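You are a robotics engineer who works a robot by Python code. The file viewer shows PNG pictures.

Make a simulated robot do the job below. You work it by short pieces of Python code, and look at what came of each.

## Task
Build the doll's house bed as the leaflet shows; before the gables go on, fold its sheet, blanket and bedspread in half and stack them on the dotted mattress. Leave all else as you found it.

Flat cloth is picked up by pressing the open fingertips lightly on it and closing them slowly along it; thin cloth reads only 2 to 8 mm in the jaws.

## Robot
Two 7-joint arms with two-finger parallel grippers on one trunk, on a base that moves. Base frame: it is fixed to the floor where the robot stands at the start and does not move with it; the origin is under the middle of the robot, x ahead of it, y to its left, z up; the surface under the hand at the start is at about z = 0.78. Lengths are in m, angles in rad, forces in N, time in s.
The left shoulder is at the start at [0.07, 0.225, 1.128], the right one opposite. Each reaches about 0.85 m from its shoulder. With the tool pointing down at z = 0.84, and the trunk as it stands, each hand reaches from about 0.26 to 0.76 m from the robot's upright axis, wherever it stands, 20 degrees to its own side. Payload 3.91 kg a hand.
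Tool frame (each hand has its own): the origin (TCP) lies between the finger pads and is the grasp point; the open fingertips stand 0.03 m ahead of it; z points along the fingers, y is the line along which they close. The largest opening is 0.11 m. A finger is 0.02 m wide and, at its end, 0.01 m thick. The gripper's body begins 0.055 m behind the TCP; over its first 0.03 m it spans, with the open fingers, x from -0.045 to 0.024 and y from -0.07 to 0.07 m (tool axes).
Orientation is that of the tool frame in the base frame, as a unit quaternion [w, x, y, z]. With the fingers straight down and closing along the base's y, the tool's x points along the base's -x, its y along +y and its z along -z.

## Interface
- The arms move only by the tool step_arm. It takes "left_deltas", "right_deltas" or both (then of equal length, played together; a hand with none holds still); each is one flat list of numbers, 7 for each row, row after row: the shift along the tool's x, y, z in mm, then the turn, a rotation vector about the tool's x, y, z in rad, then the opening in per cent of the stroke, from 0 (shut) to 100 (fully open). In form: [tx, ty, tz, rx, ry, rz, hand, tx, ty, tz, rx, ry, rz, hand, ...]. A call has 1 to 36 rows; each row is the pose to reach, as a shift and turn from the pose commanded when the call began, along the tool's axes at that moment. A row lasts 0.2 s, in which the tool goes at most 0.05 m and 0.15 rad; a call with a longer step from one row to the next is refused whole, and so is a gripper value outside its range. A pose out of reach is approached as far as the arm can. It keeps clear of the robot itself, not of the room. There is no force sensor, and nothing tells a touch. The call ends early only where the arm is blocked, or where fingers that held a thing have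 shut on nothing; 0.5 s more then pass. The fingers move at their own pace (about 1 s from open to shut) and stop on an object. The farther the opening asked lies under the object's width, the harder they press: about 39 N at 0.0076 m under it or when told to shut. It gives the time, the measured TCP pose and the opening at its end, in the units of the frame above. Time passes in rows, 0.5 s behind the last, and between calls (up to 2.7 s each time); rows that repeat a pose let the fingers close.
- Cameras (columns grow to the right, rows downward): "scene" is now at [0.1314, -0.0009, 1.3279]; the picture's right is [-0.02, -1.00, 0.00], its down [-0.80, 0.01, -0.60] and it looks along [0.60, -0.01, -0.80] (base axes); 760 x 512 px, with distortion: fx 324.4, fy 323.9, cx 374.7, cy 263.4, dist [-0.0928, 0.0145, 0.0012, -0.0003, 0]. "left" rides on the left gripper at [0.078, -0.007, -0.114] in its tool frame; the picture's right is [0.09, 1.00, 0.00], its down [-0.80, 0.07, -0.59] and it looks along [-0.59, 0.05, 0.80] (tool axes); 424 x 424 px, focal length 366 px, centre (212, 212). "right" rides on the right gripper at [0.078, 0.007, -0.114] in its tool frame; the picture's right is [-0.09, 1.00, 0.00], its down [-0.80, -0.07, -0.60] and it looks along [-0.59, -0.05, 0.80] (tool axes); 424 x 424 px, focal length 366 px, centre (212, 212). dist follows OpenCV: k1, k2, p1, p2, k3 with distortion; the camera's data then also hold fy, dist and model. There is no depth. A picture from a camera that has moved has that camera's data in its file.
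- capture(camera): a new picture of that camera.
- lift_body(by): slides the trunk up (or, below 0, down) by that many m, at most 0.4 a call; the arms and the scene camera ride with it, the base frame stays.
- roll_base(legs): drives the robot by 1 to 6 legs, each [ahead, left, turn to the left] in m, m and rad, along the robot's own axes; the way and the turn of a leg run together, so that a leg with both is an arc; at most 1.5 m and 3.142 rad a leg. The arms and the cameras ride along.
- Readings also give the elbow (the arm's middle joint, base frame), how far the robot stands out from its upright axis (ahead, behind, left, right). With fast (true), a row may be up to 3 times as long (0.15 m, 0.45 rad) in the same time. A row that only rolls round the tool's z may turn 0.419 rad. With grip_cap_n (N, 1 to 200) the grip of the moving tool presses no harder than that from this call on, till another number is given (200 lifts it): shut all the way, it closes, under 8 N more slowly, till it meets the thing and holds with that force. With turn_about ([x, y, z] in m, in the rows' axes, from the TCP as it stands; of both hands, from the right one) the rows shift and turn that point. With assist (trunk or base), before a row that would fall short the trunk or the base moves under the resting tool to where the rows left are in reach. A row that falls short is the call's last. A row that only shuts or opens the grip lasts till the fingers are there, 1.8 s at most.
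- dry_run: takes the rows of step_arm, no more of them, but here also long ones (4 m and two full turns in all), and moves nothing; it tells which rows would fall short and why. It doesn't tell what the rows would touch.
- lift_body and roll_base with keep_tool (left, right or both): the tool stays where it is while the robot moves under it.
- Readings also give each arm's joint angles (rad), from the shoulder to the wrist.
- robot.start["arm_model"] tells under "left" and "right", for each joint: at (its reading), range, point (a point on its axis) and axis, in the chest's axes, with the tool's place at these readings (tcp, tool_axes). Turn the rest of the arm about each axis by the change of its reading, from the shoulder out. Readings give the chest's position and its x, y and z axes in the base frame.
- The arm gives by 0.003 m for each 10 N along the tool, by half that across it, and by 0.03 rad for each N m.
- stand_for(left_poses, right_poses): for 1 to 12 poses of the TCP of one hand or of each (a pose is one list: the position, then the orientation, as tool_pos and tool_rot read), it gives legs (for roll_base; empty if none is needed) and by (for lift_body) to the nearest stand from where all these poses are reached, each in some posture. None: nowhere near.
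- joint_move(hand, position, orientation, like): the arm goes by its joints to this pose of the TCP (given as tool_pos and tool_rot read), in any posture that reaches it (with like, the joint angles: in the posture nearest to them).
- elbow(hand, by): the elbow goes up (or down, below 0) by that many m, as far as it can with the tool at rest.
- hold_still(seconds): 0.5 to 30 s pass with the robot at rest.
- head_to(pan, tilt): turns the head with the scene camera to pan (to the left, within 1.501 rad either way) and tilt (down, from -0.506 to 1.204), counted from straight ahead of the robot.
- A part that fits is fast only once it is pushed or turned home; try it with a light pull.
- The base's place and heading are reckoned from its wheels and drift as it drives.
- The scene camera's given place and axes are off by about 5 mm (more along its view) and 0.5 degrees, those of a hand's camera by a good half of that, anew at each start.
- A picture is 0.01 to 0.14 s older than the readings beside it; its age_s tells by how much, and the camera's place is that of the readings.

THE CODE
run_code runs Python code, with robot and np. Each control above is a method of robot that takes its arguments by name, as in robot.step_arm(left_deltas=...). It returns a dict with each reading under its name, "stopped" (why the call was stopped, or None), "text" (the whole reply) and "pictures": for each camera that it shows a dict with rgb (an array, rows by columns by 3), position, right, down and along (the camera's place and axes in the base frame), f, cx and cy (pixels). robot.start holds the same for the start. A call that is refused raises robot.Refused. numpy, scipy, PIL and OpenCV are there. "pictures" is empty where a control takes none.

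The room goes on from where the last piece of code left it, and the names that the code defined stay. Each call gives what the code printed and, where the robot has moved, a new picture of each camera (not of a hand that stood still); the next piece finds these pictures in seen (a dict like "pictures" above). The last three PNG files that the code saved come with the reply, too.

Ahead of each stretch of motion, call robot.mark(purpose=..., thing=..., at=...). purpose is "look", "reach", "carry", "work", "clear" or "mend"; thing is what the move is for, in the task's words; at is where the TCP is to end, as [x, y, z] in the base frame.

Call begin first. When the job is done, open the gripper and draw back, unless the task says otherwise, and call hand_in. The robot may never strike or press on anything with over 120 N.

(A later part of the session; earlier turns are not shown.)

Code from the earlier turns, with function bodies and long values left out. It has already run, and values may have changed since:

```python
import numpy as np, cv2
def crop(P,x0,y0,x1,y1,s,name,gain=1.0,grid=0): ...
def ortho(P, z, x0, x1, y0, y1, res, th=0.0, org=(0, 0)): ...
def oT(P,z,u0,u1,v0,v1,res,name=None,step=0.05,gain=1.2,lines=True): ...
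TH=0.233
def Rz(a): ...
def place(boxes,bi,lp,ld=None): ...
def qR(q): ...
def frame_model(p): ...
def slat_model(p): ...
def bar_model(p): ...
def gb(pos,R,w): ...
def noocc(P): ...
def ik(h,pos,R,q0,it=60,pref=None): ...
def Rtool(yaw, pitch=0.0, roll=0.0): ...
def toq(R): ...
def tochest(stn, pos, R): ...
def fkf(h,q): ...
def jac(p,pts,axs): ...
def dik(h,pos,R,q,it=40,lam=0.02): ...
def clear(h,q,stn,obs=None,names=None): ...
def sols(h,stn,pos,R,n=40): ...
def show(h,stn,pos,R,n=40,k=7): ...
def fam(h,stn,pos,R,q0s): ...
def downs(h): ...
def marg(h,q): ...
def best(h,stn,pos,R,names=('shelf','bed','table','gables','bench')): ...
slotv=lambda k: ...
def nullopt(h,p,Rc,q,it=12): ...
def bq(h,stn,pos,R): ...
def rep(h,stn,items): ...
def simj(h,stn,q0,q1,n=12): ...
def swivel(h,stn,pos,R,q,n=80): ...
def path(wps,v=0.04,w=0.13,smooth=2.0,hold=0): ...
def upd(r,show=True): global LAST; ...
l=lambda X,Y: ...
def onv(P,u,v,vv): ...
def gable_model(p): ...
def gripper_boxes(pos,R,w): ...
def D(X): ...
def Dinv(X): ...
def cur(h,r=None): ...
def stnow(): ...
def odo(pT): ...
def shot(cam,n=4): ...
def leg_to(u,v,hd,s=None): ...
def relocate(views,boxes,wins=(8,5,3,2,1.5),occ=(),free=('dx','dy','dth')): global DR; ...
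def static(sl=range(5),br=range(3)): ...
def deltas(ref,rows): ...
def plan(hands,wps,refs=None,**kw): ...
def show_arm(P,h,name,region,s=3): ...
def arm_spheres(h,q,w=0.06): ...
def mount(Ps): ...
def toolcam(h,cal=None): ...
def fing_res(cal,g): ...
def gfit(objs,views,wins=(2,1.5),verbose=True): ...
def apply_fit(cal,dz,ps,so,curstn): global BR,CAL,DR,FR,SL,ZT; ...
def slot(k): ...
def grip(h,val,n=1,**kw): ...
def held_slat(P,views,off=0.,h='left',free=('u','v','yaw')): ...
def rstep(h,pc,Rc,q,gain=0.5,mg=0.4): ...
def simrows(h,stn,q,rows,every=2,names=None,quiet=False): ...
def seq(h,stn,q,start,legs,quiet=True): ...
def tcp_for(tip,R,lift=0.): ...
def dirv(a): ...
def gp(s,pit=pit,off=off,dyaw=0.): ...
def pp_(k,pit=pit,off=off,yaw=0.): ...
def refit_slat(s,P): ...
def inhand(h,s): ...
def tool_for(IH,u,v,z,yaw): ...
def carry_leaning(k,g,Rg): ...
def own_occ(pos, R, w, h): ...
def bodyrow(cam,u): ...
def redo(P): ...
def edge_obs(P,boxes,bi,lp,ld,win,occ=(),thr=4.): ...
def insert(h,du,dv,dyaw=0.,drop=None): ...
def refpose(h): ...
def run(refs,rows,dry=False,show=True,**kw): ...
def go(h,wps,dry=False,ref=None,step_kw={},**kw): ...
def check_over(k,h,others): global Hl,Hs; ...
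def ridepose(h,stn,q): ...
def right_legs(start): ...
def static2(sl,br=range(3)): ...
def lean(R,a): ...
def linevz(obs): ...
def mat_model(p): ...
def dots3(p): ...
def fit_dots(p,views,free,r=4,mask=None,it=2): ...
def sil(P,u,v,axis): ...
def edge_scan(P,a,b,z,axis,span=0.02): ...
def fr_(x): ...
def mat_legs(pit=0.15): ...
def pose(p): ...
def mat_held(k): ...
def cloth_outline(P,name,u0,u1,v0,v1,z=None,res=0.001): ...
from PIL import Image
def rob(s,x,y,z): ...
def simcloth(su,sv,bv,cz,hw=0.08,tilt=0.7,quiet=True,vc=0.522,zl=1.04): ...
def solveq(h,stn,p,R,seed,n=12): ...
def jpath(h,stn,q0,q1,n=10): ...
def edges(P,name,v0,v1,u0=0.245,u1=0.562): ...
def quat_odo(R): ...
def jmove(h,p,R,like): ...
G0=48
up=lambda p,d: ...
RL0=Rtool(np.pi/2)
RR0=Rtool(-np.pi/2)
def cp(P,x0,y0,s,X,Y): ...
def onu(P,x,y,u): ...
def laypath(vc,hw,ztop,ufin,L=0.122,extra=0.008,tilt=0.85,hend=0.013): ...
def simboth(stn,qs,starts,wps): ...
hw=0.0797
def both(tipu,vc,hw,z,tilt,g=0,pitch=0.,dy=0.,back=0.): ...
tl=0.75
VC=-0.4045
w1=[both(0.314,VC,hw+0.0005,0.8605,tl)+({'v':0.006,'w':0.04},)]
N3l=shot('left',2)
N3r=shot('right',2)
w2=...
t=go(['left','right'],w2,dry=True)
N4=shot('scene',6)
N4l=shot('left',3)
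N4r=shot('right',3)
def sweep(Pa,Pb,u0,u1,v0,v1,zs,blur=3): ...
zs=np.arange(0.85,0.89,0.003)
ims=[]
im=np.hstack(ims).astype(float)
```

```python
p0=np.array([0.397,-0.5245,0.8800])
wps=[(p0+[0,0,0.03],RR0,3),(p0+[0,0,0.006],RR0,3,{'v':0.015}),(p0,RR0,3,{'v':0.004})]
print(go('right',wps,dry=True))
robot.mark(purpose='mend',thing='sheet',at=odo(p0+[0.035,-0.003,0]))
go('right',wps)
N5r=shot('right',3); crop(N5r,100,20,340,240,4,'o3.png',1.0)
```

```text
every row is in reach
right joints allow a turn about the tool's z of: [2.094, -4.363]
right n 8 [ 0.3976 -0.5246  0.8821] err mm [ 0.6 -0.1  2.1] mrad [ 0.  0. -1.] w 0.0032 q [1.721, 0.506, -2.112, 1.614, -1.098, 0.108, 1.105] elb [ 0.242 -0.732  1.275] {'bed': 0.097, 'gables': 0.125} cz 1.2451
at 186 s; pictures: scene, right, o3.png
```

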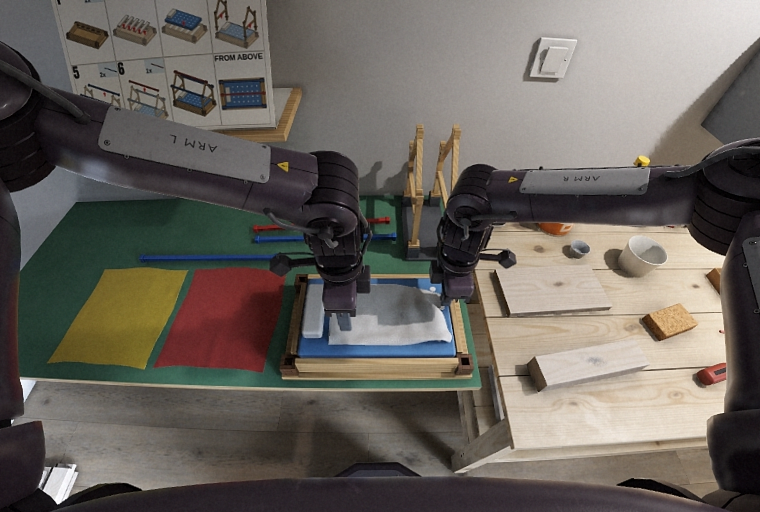

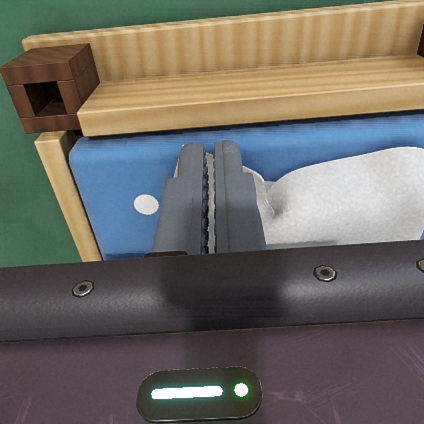

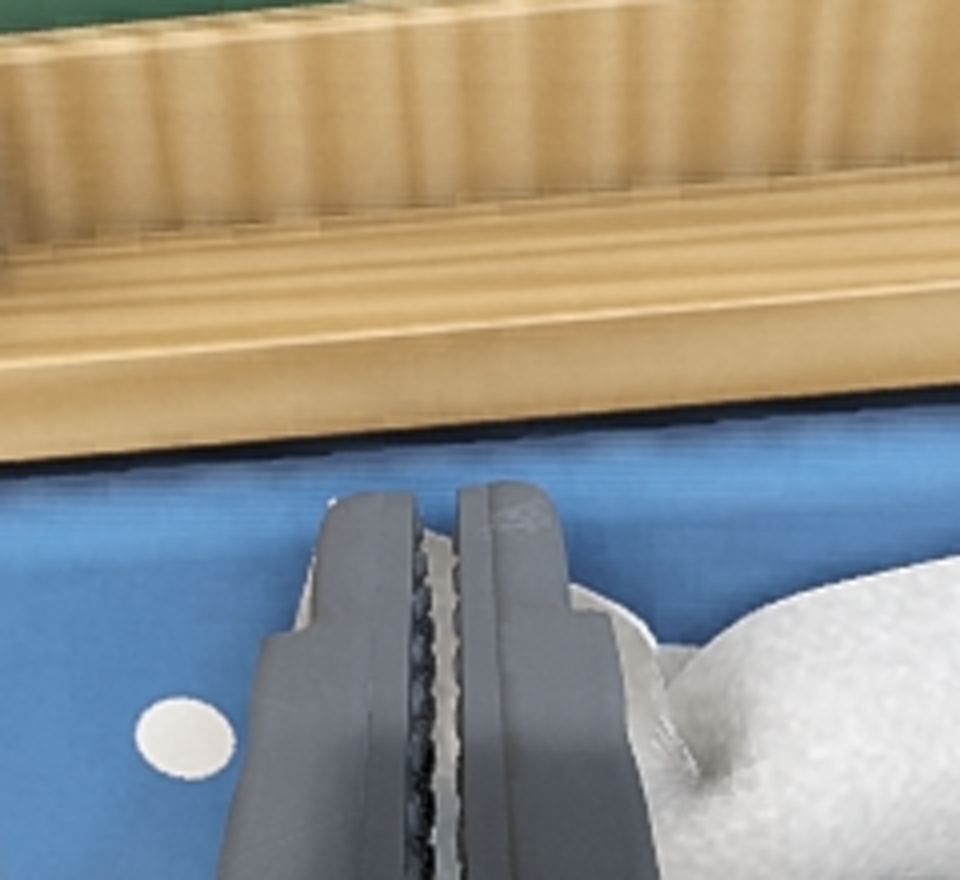

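```python
p1=p0+[0.033,-0.003,0.001]
go('right',[(p0+[0.002,0,0.001],RR0,3,{'t':1}),(p1,RR0,3,{'v':0.005})],ref={'right':(p0,RR0)},smooth=1)
N6r=shot('right',3); N6=shot('scene',6); crop(N6r,100,20,424,240,3,'o3.png',1.0)
a=oT(N6,0.853,0.22,0.52,-0.60,-0.16,0.0004,'o2.png',step=0.025,gain=1.0)
```

```text
right joints allow a turn about the tool's z of: [2.094, -4.189]
right n 9 [ 0.4303 -0.5275  0.8819] err mm [0.3 0.  0.9] mrad [0. 3. 2.] w 0.0032 q [1.705, 0.45, -2.112, 1.464, -1.101, 0.168, 1.026] elb [ 0.248 -0.716  1.272] {'gables': 0.092, 'bed': 0.097} cz 1.2449
at 189 s; pictures: scene, right, o3.png, o2.png
```

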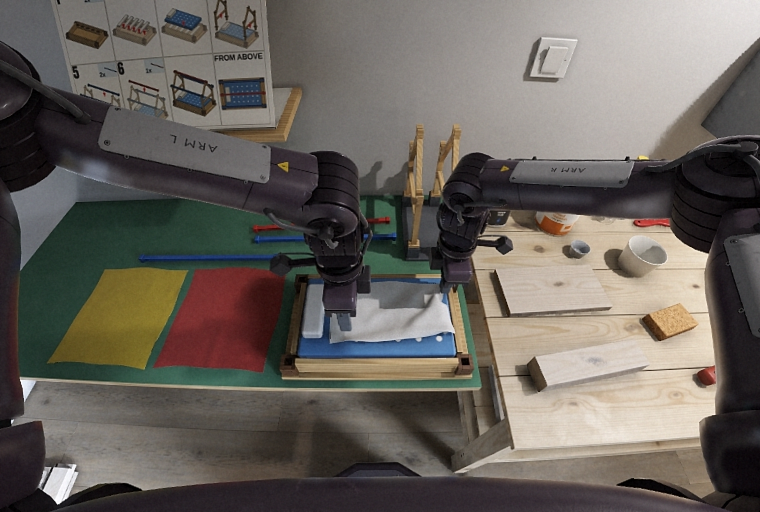

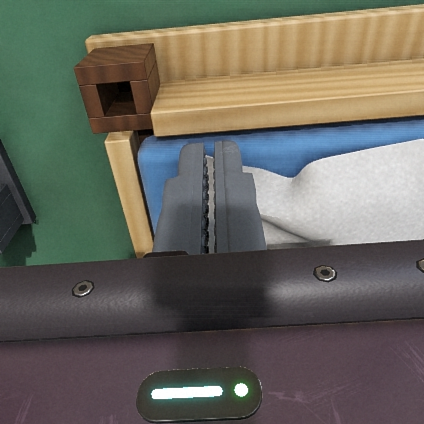

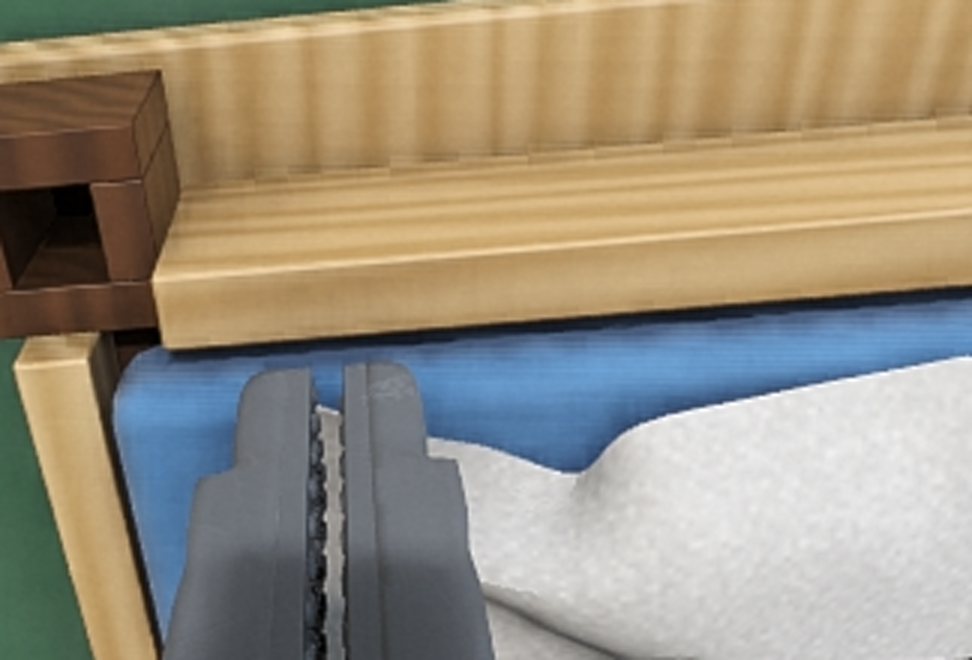

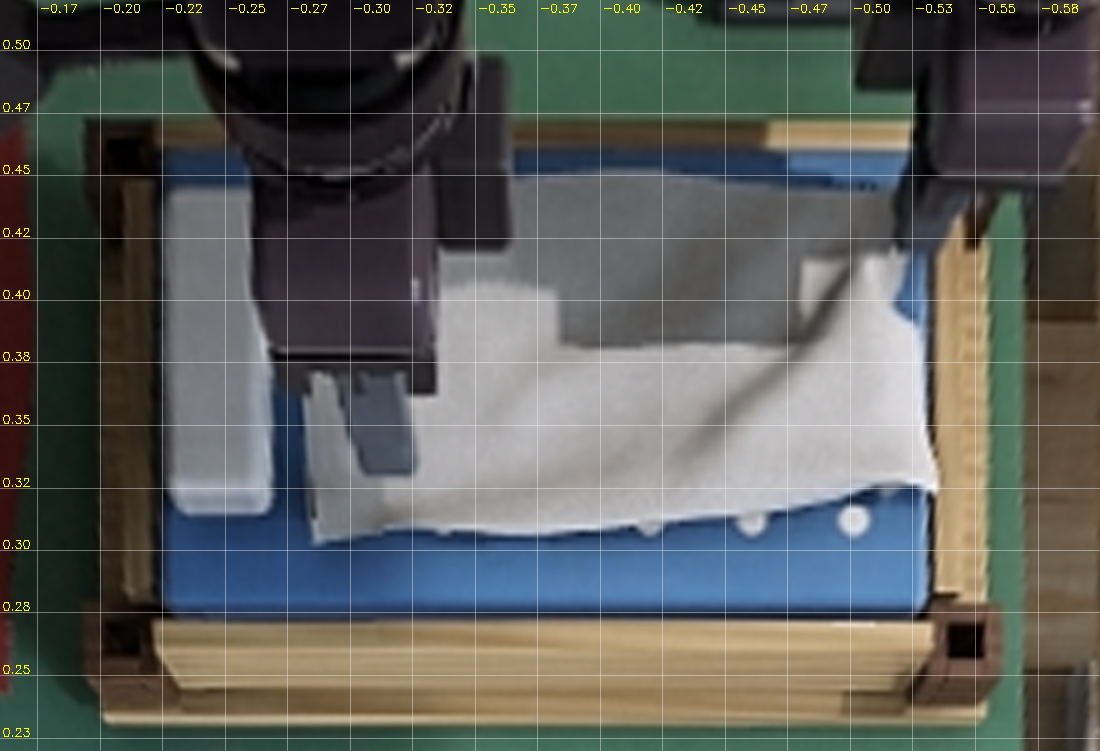

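```python
pe=np.array([0.36,VC-0.10,0.955])
robot.mark(purpose='clear',thing='sheet',at=odo(pe))
go('right',[(p1+[0,0,0.02],RR0,3,{'v':0.012}),(pe,RR0,36)],ref={'right':(p1,RR0)})
N7r=shot('right',3); N7l=shot('left',3); N7=shot('scene',6)
a=oT(N7r,0.853,0.27,0.48,-0.56,-0.36,0.00025,'o1.png',step=0.025,gain=1.0)
a=oT(N7l,0.853,0.27,0.48,-0.44,-0.24,0.00025,'o2.png',step=0.025,gain=1.0)
a=oT(N7,0.853,0.22,0.52,-0.60,-0.16,0.0004,'o3.png',step=0.025,gain=1.0)
```

```text
right joints allow a turn about the tool's z of: [1.745, -4.363]
right n 6 [ 0.3605 -0.5045  0.9547] err mm [ 0.5  0.  -0.3] mrad [-4.  2. -1.] w 0.0392 q [1.864, 0.553, -2.018, 1.836, -1.232, 0.161, 1.26] elb [ 0.228 -0.744  1.312] {'gables': 0.166, 'bed': 0.169} cz 1.244
at 190 s; pictures: scene, right, o1.png, o2.png, o3.png
```

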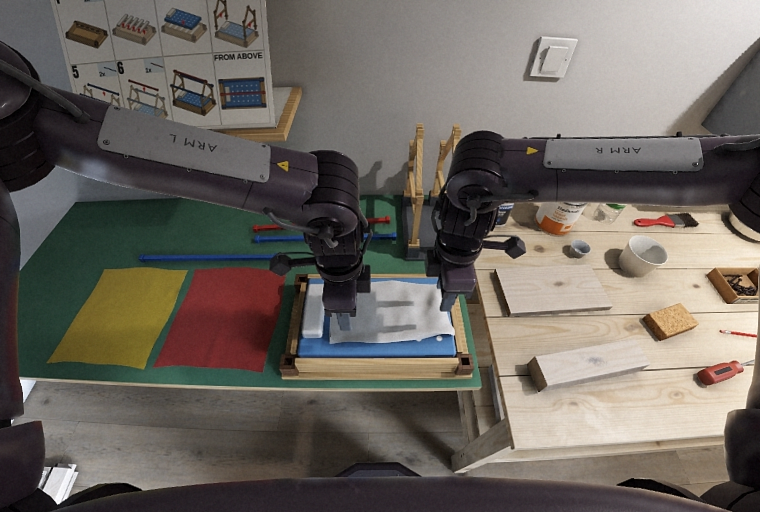

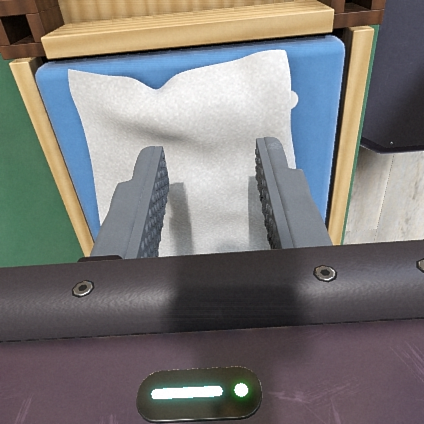

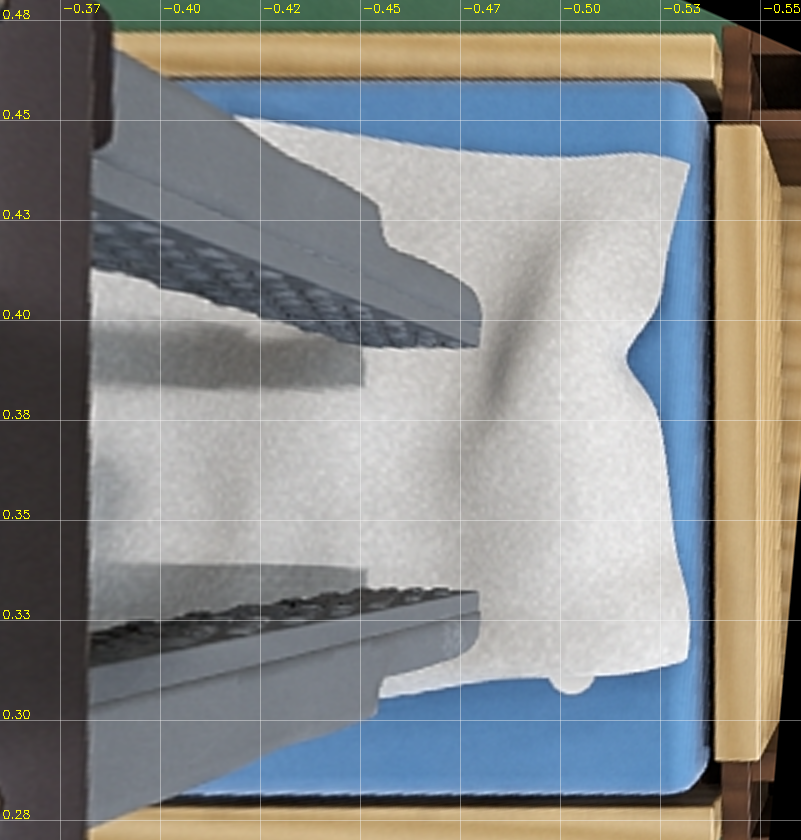

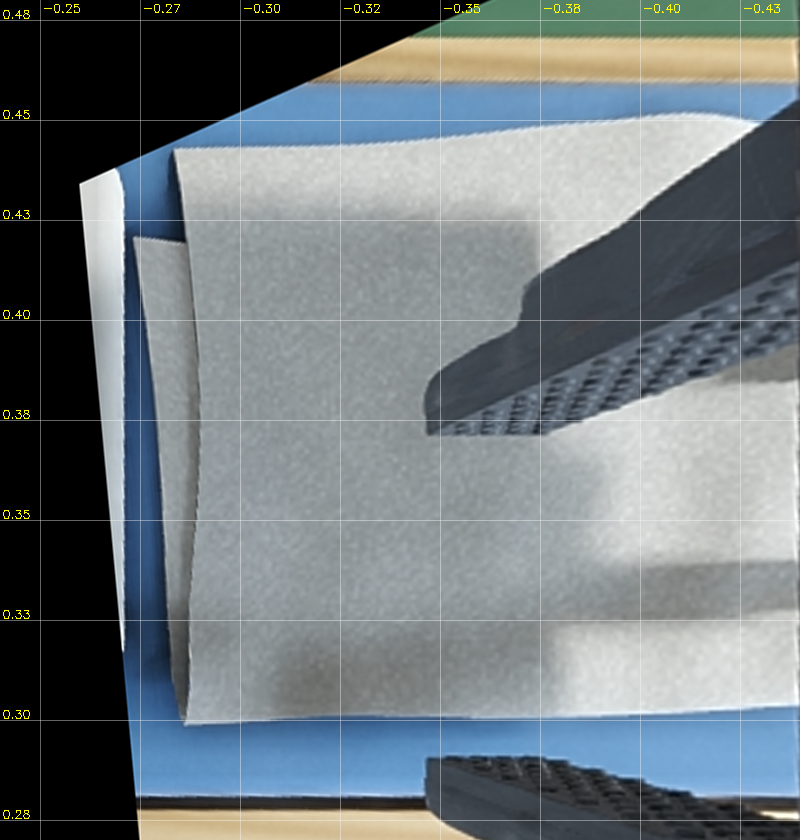

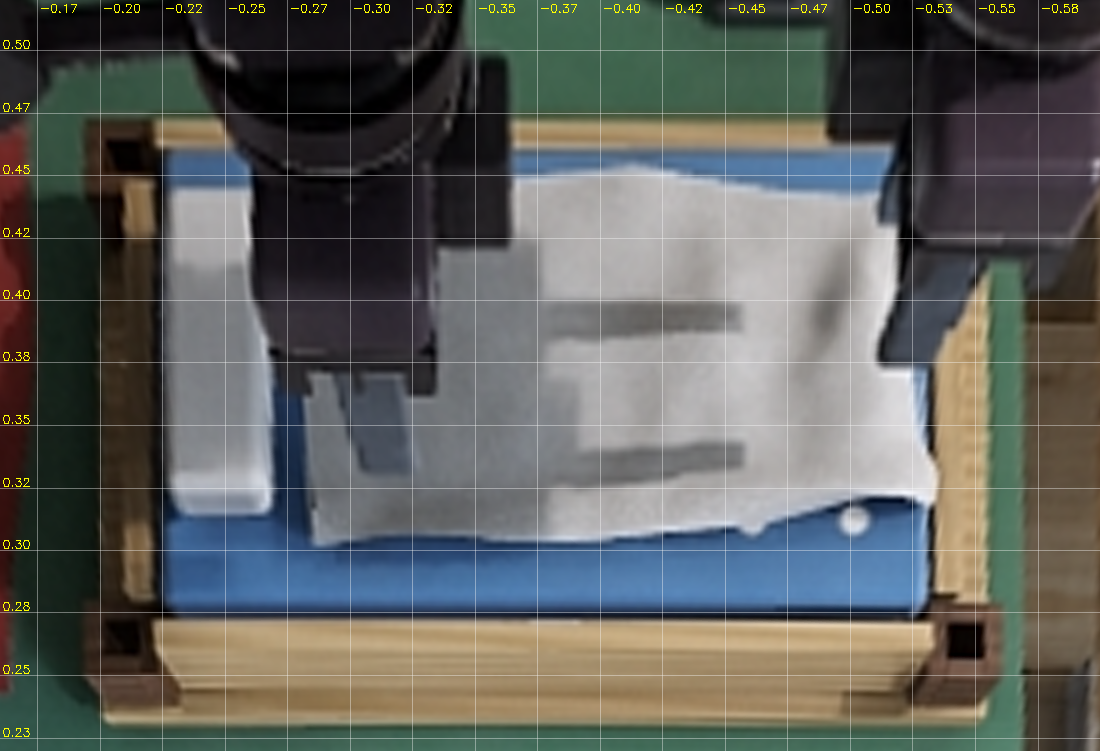

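```python
p0=np.array([0.331,-0.517,0.8818]); p1=p0+[-0.021,-0.004,0]
wps=[(p0+[0.002,0,0.032],RR0,3),(p0+[0.001,0,0.006],RR0,3,{'v':0.015}),(p0,RR0,3,{'v':0.004})]
robot.mark(purpose='mend',thing='sheet',at=odo(p1))
go('right',wps)
N8r=shot('right',2)
go('right',[(p1,RR0,3,{'v':0.005})],ref={'right':(p0,RR0)},smooth=1)
N9r=shot('right',2); N9=shot('scene',6)
Image.fromarray(np.hstack([N8r['rgb'],N9r['rgb']])).save('o1.png')
a=oT(N9,0.853,0.22,0.52,-0.60,-0.16,0.0004,'o3.png',step=0.025,gain=1.0)
```

```text
right joints allow a turn about the tool's z of: [1.745, -4.363]
right n 7 [ 0.3309 -0.5166  0.8835] err mm [-0.1  0.4  1.7] mrad [-2.  3. -1.] w 0.0024 q [1.737, 0.583, -2.105, 1.878, -1.112, 0.002, 1.264] elb [ 0.23  -0.752  1.277] {'bed': 0.098, 'bench': 0.139} cz 1.2444
right joints allow a turn about the tool's z of: [1.745, -4.363]
right n 6 [ 0.3123 -0.5202  0.8835] err mm [2.3 0.8 1.7] mrad [-2. -1. -1.] w 0.0024 q [1.737, 0.621, -2.105, 1.955, -1.115, -0.04, 1.297] elb [ 0.224 -0.763  1.276] {'bed': 0.098, 'bench': 0.137} cz 1.2443
at 193 s; pictures: scene, right, o1.png, o3.png
```

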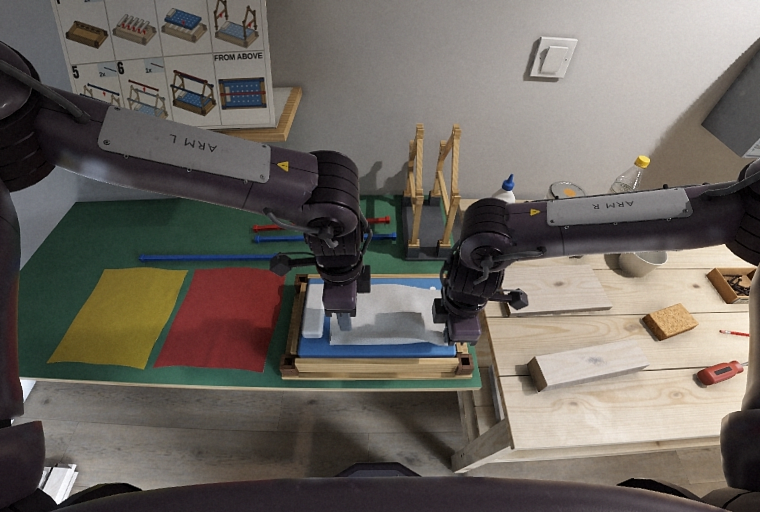

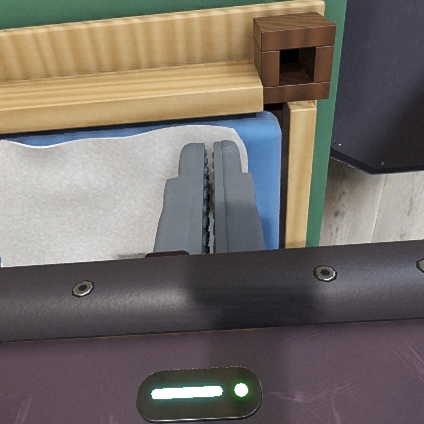

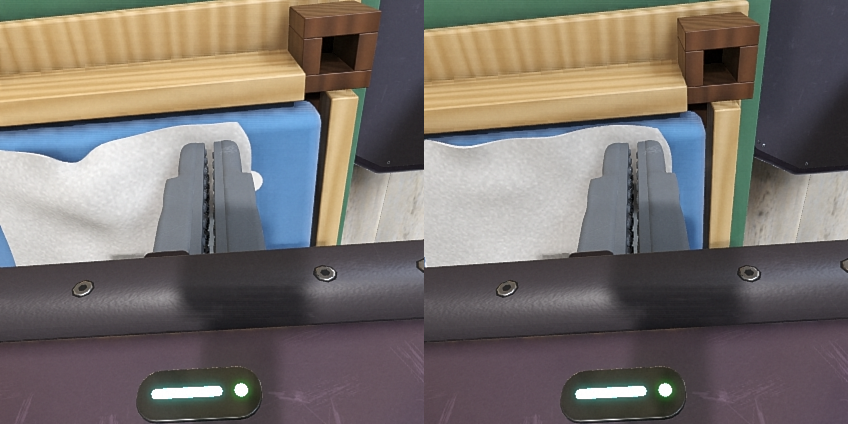

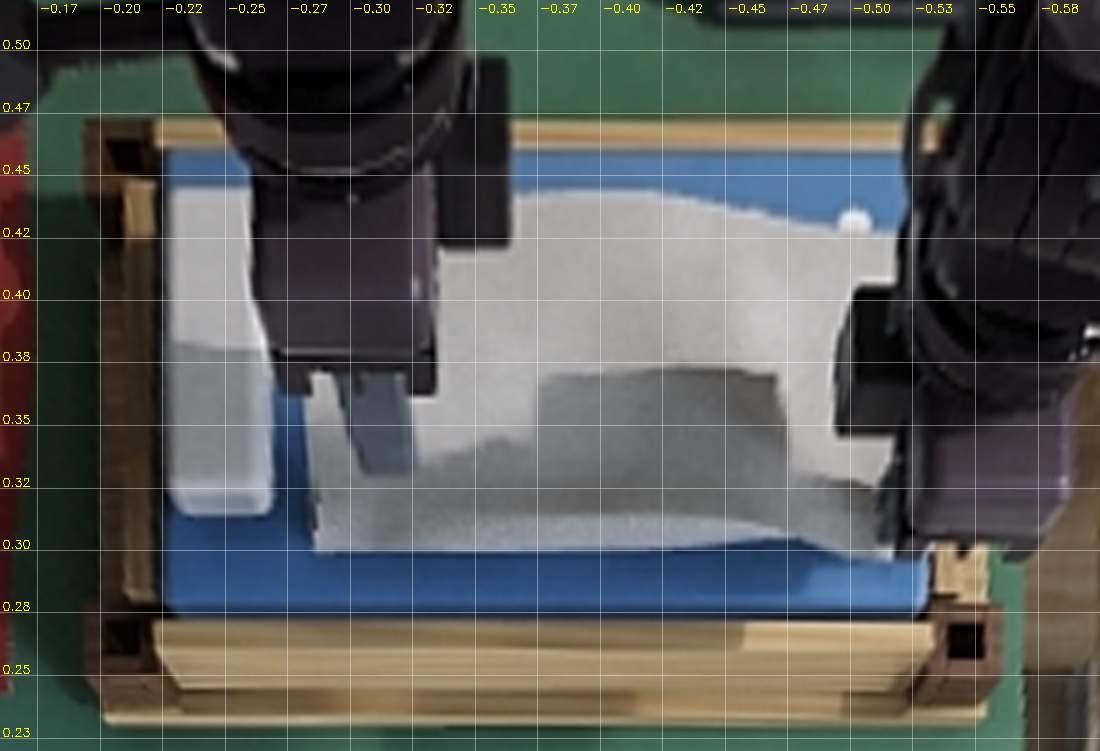

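```python
G0=37
pe=np.array([0.33,VC-0.082,0.955])
robot.mark(purpose='clear',thing='sheet',at=odo(pe))
go('right',[(p1+[0.002,0,0.02],RR0,3,{'v':0.012}),(pe,RR0,G0)],ref={'right':(p1,RR0)})
N10r=shot('right',3); N10l=shot('left',3); N10=shot('scene',6)
a=oT(N10r,0.853,0.27,0.48,-0.56,-0.36,0.00025,'o1.png',step=0.025,gain=1.0)
a=oT(N10l,0.853,0.27,0.48,-0.44,-0.24,0.00025,'o2.png',step=0.025,gain=1.0)
a=oT(N10,0.853,0.22,0.52,-0.60,-0.16,0.0004,'o3.png',step=0.025,gain=1.0)
```

```text
right joints allow a turn about the tool's z of: [1.571, -4.538]
right n 6 [ 0.3299 -0.4863  0.9556] err mm [-0.1  0.2  0.6] mrad [-4.  5. -1.] w 0.0404 q [1.859, 0.539, -1.993, 1.934, -1.236, 0.134, 1.37] elb [ 0.23  -0.741  1.313] {'bed': 0.17, 'gables': 0.196} cz 1.245
at 195 s; pictures: scene, right, o1.png, o2.png, o3.png
```

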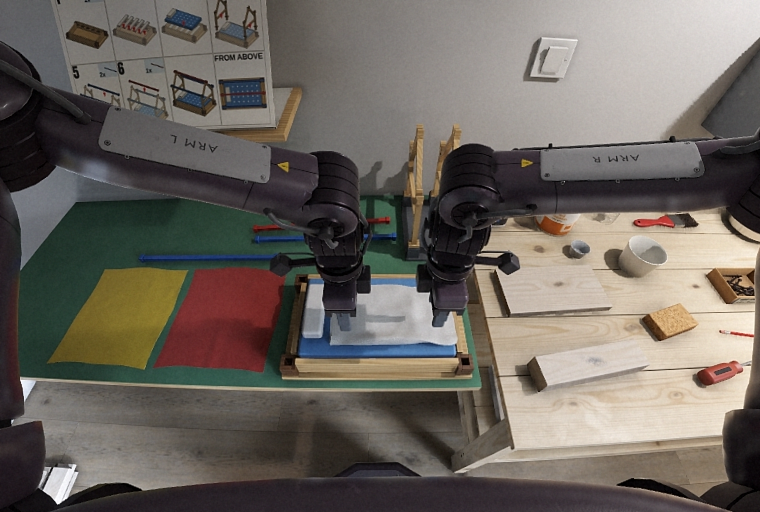

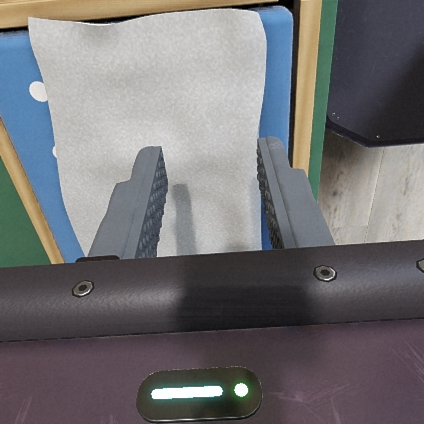

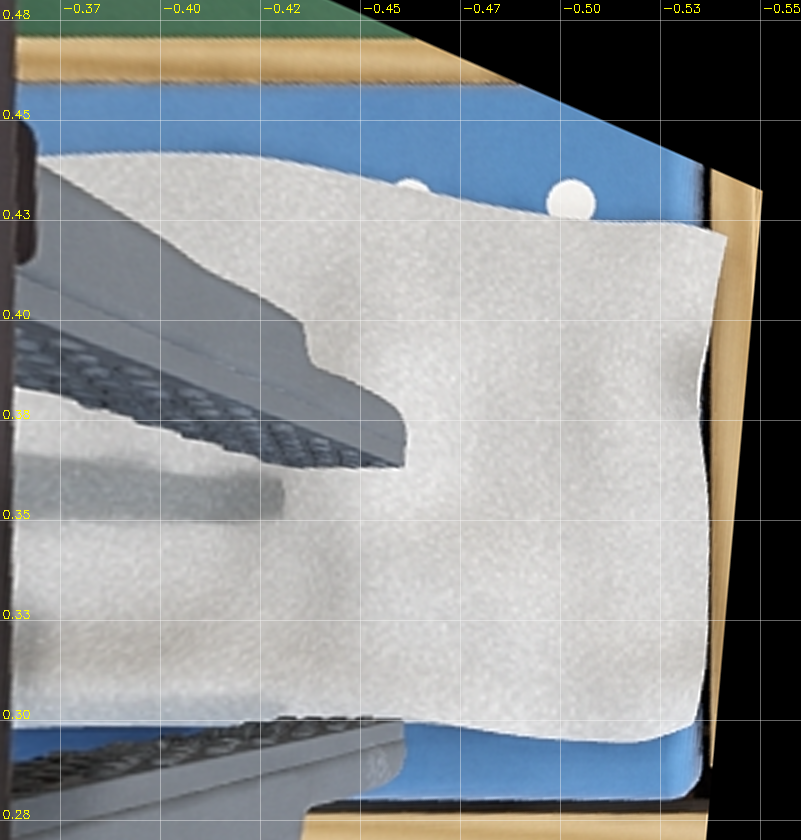

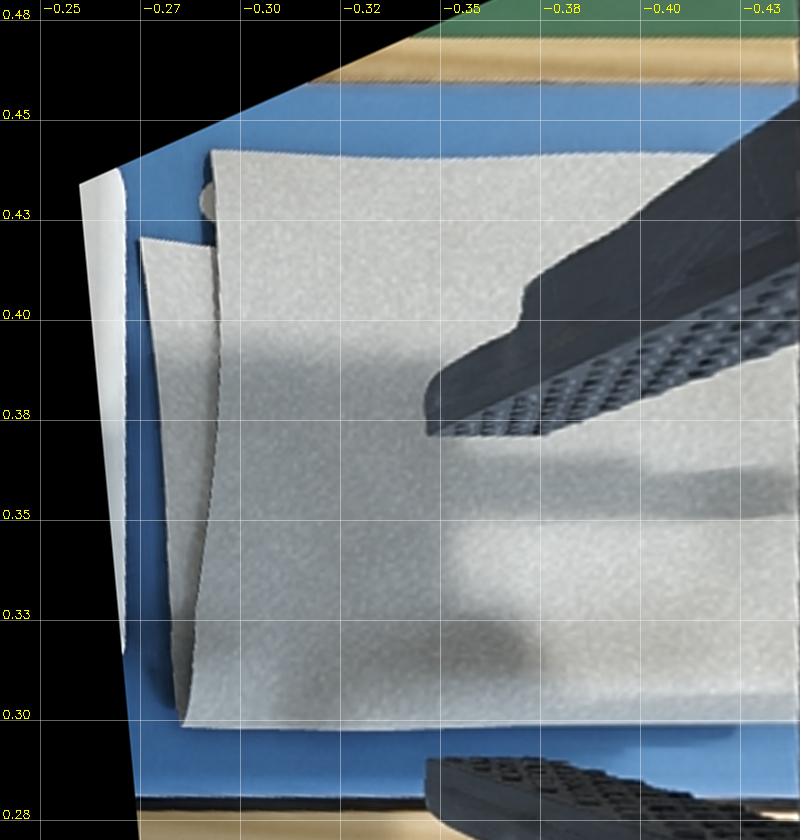

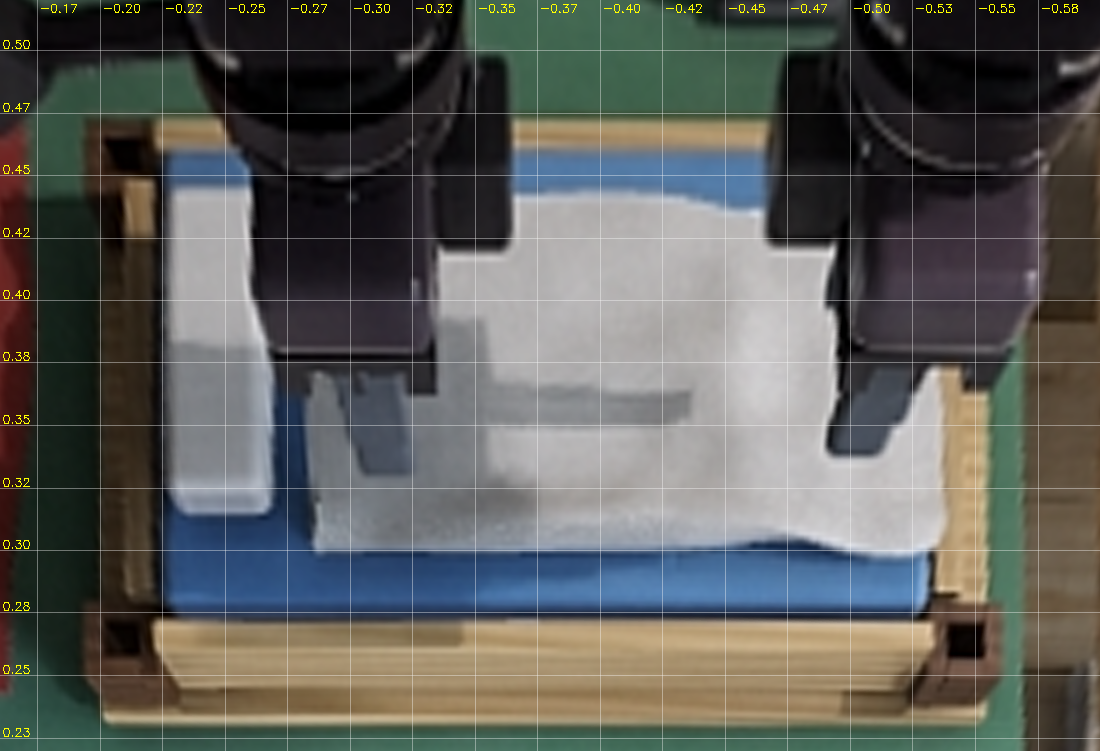

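```python
p0=np.array([0.4435,-0.3045,0.8815]); p1=p0+[-0.016,0.012,0]
wps=[(p0+[-0.005,0,0.032],RL0,3),(p0+[0,0,0.006],RL0,3,{'v':0.015}),(p0,RL0,3,{'v':0.004})]
print(go('left',wps,dry=True))
robot.mark(purpose='mend',thing='sheet',at=odo(p1))
go('left',wps)
N11l=shot('left',2); crop(N11l,0,20,340,240,3,'o3.png',1.0)
```

```text
every row is in reach
left joints allow a turn about the tool's z of: [4.363, -2.094]
left n 9 [ 0.4438 -0.3047  0.8818] err mm [ 0.3 -0.2  0.3] mrad [ 0.  3. -3.] w 0.0036 q [1.737, 0.178, -2.199, 1.316, -1.023, 0.302, 1.164] elb [ 0.266 -0.114  1.282] {'bed': 0.098, 'gables': 0.147} cz 1.2441
at 197 s; pictures: scene, left, o3.png
```

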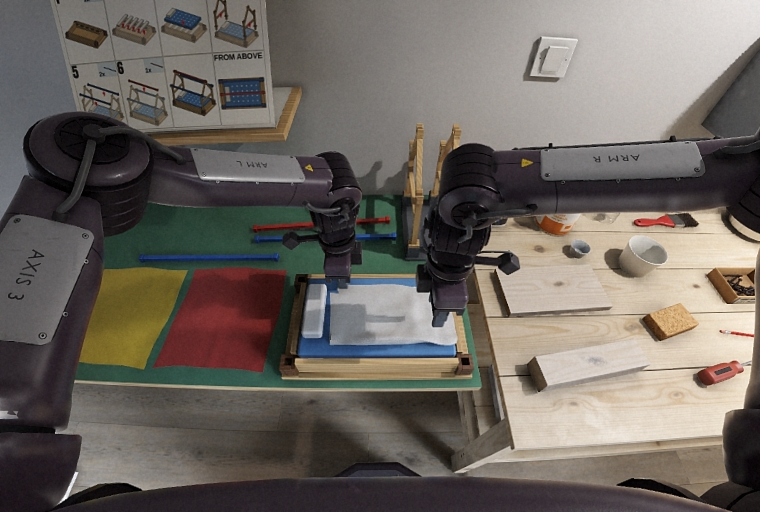

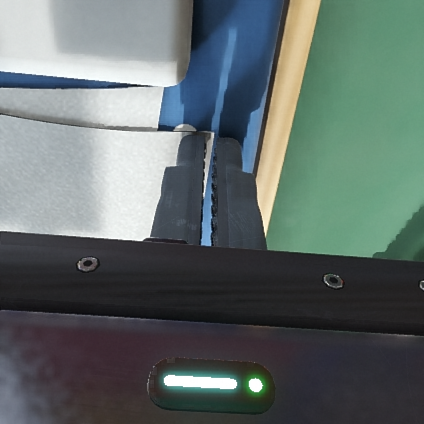

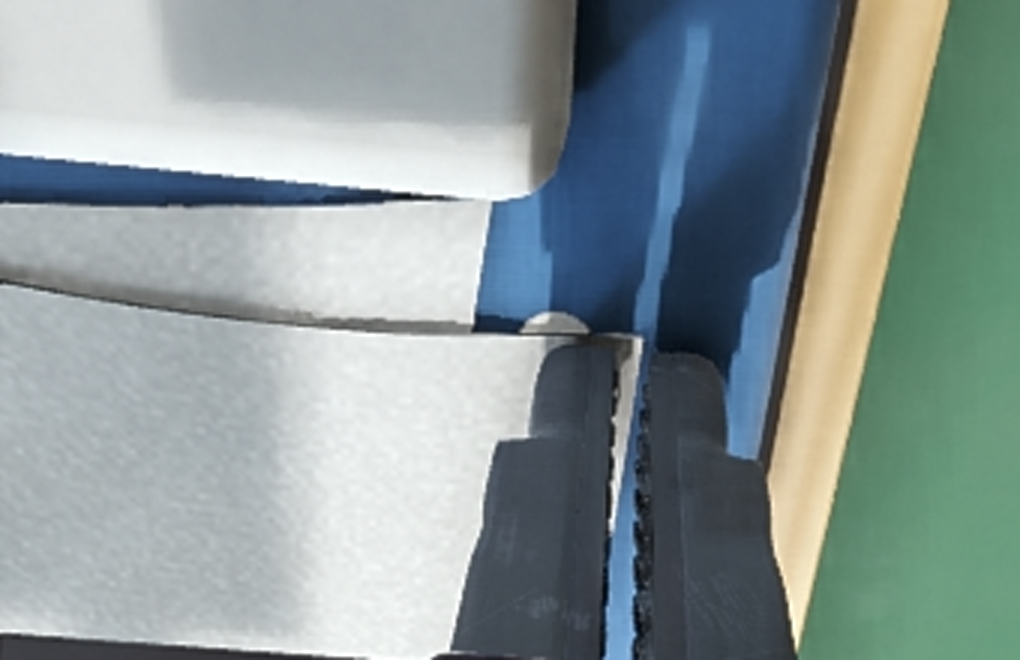

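```python
p1=p0+[-0.016,0.012,-0.0005]
go('left',[(p0+[-0.001,0.001,-0.0005],RL0,3,{'t':1}),(p1,RL0,3,{'v':0.004})],ref={'left':(p0,RL0)},smooth=1)
N12l=shot('left',2); N12=shot('scene',6); N12r=shot('right',2); crop(N12l,0,20,340,240,3,'o3.png',1.0)
a=oT(N12,0.853,0.22,0.52,-0.60,-0.16,0.0004,'o2.png',step=0.025,gain=1.0)
```

```text
left joints allow a turn about the tool's z of: [4.363, -2.094]
left n 7 [ 0.4277 -0.2932  0.8818] err mm [ 0.2 -0.7  0.8] mrad [ 0.  3. -3.] w 0.0036 q [1.751, 0.241, -2.19, 1.417, -1.021, 0.255, 1.187] elb [ 0.262 -0.096  1.286] {'bed': 0.098, 'table': 0.159} cz 1.2441
at 199 s; pictures: scene, left, o3.png, o2.png
```

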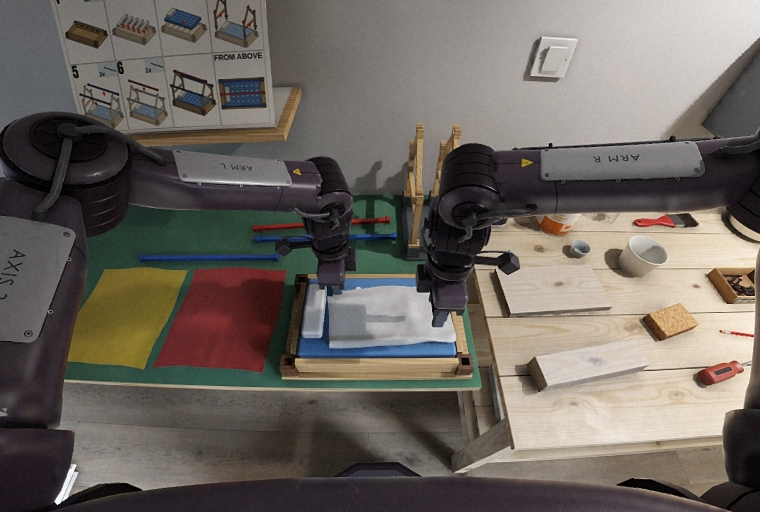

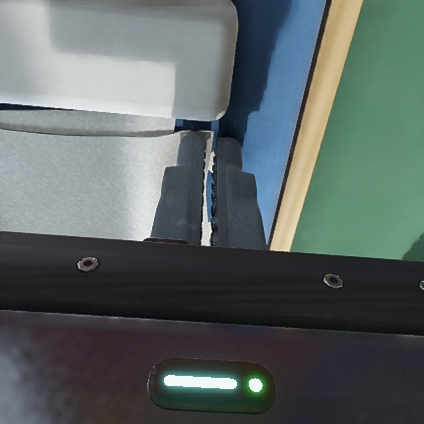

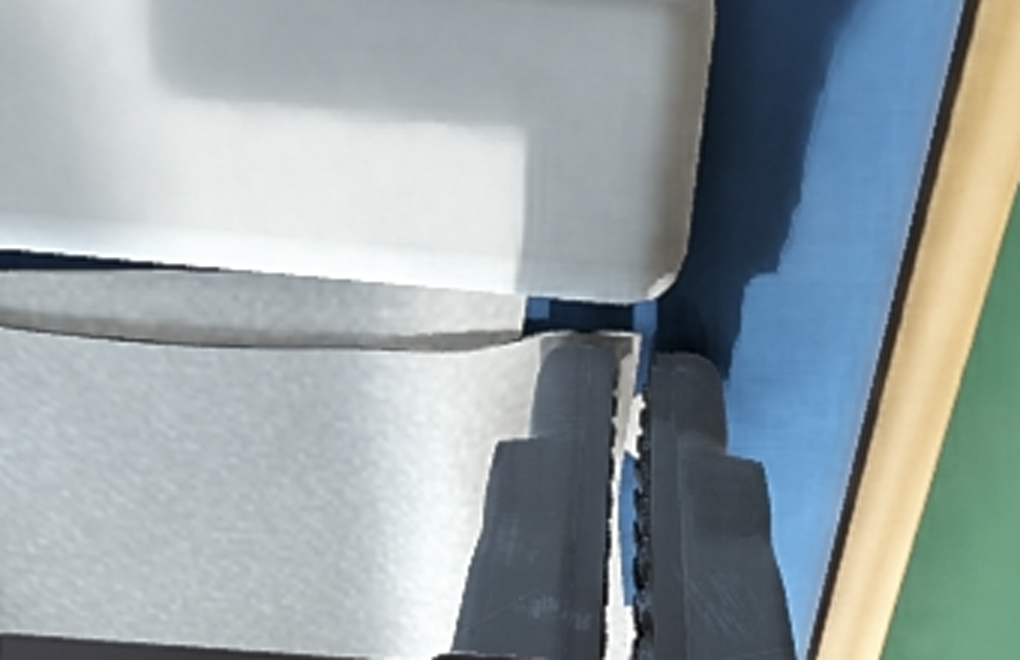

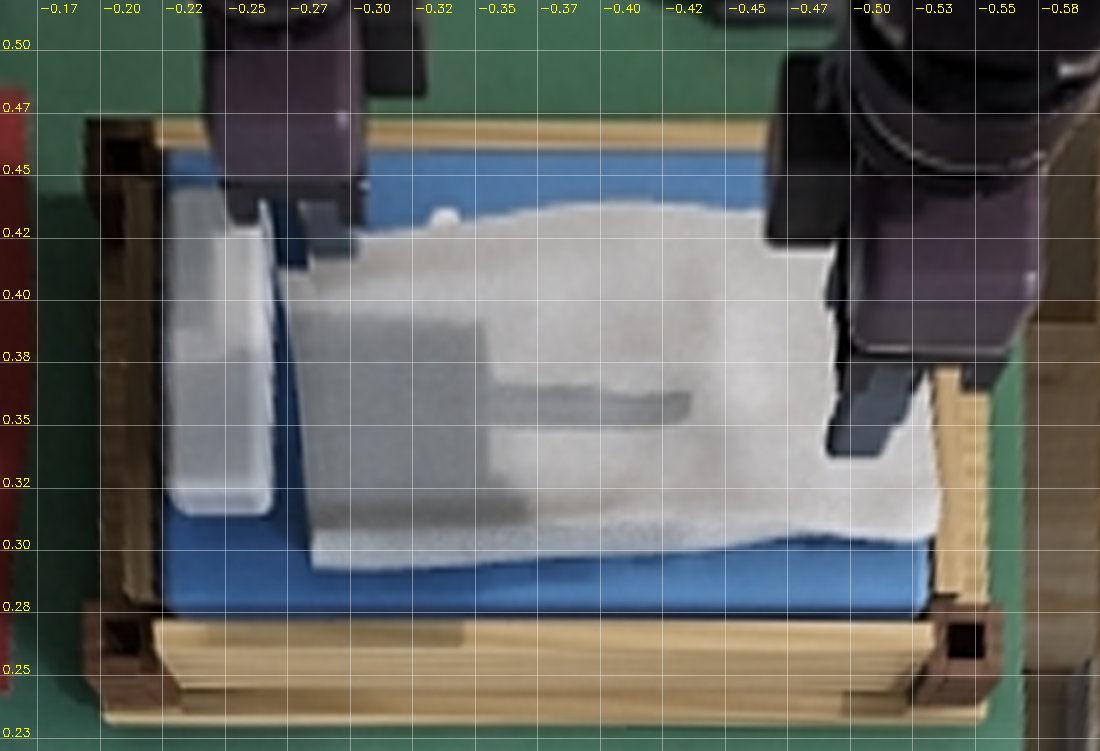

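```python
pe=np.array([0.345,VC+0.082,0.955])
robot.mark(purpose='clear',thing='sheet',at=odo(pe))
go('left',[(p1+[0,0,0.025],RL0,3,{'v':0.012}),(pe,RL0,G0)],ref={'left':(p1,RL0)})
N13r=shot('right',3); N13l=shot('left',3); N13=shot('scene',6)
a=oT(N13r,0.853,0.27,0.48,-0.56,-0.36,0.00025,'o1.png',step=0.025,gain=1.0)
a=oT(N13l,0.853,0.27,0.48,-0.44,-0.24,0.00025,'o2.png',step=0.025,gain=1.0)
a=oT(N13,0.853,0.22,0.52,-0.60,-0.16,0.0004,'o3.png',step=0.025,gain=1.0)
```

```text
left joints allow a turn about the tool's z of: [4.712, -1.571]
left n 7 [ 0.3456 -0.3226  0.9553] err mm [ 0.6 -0.1  0.3] mrad [-0. -3. -1.] w 0.0404 q [1.906, 0.325, -2.047, 1.805, -1.143, 0.22, 1.447] elb [ 0.246 -0.073  1.331] {'bed': 0.17, 'gables': 0.214} cz 1.2441
at 200 s; pictures: scene, left, o1.png, o2.png, o3.png
```

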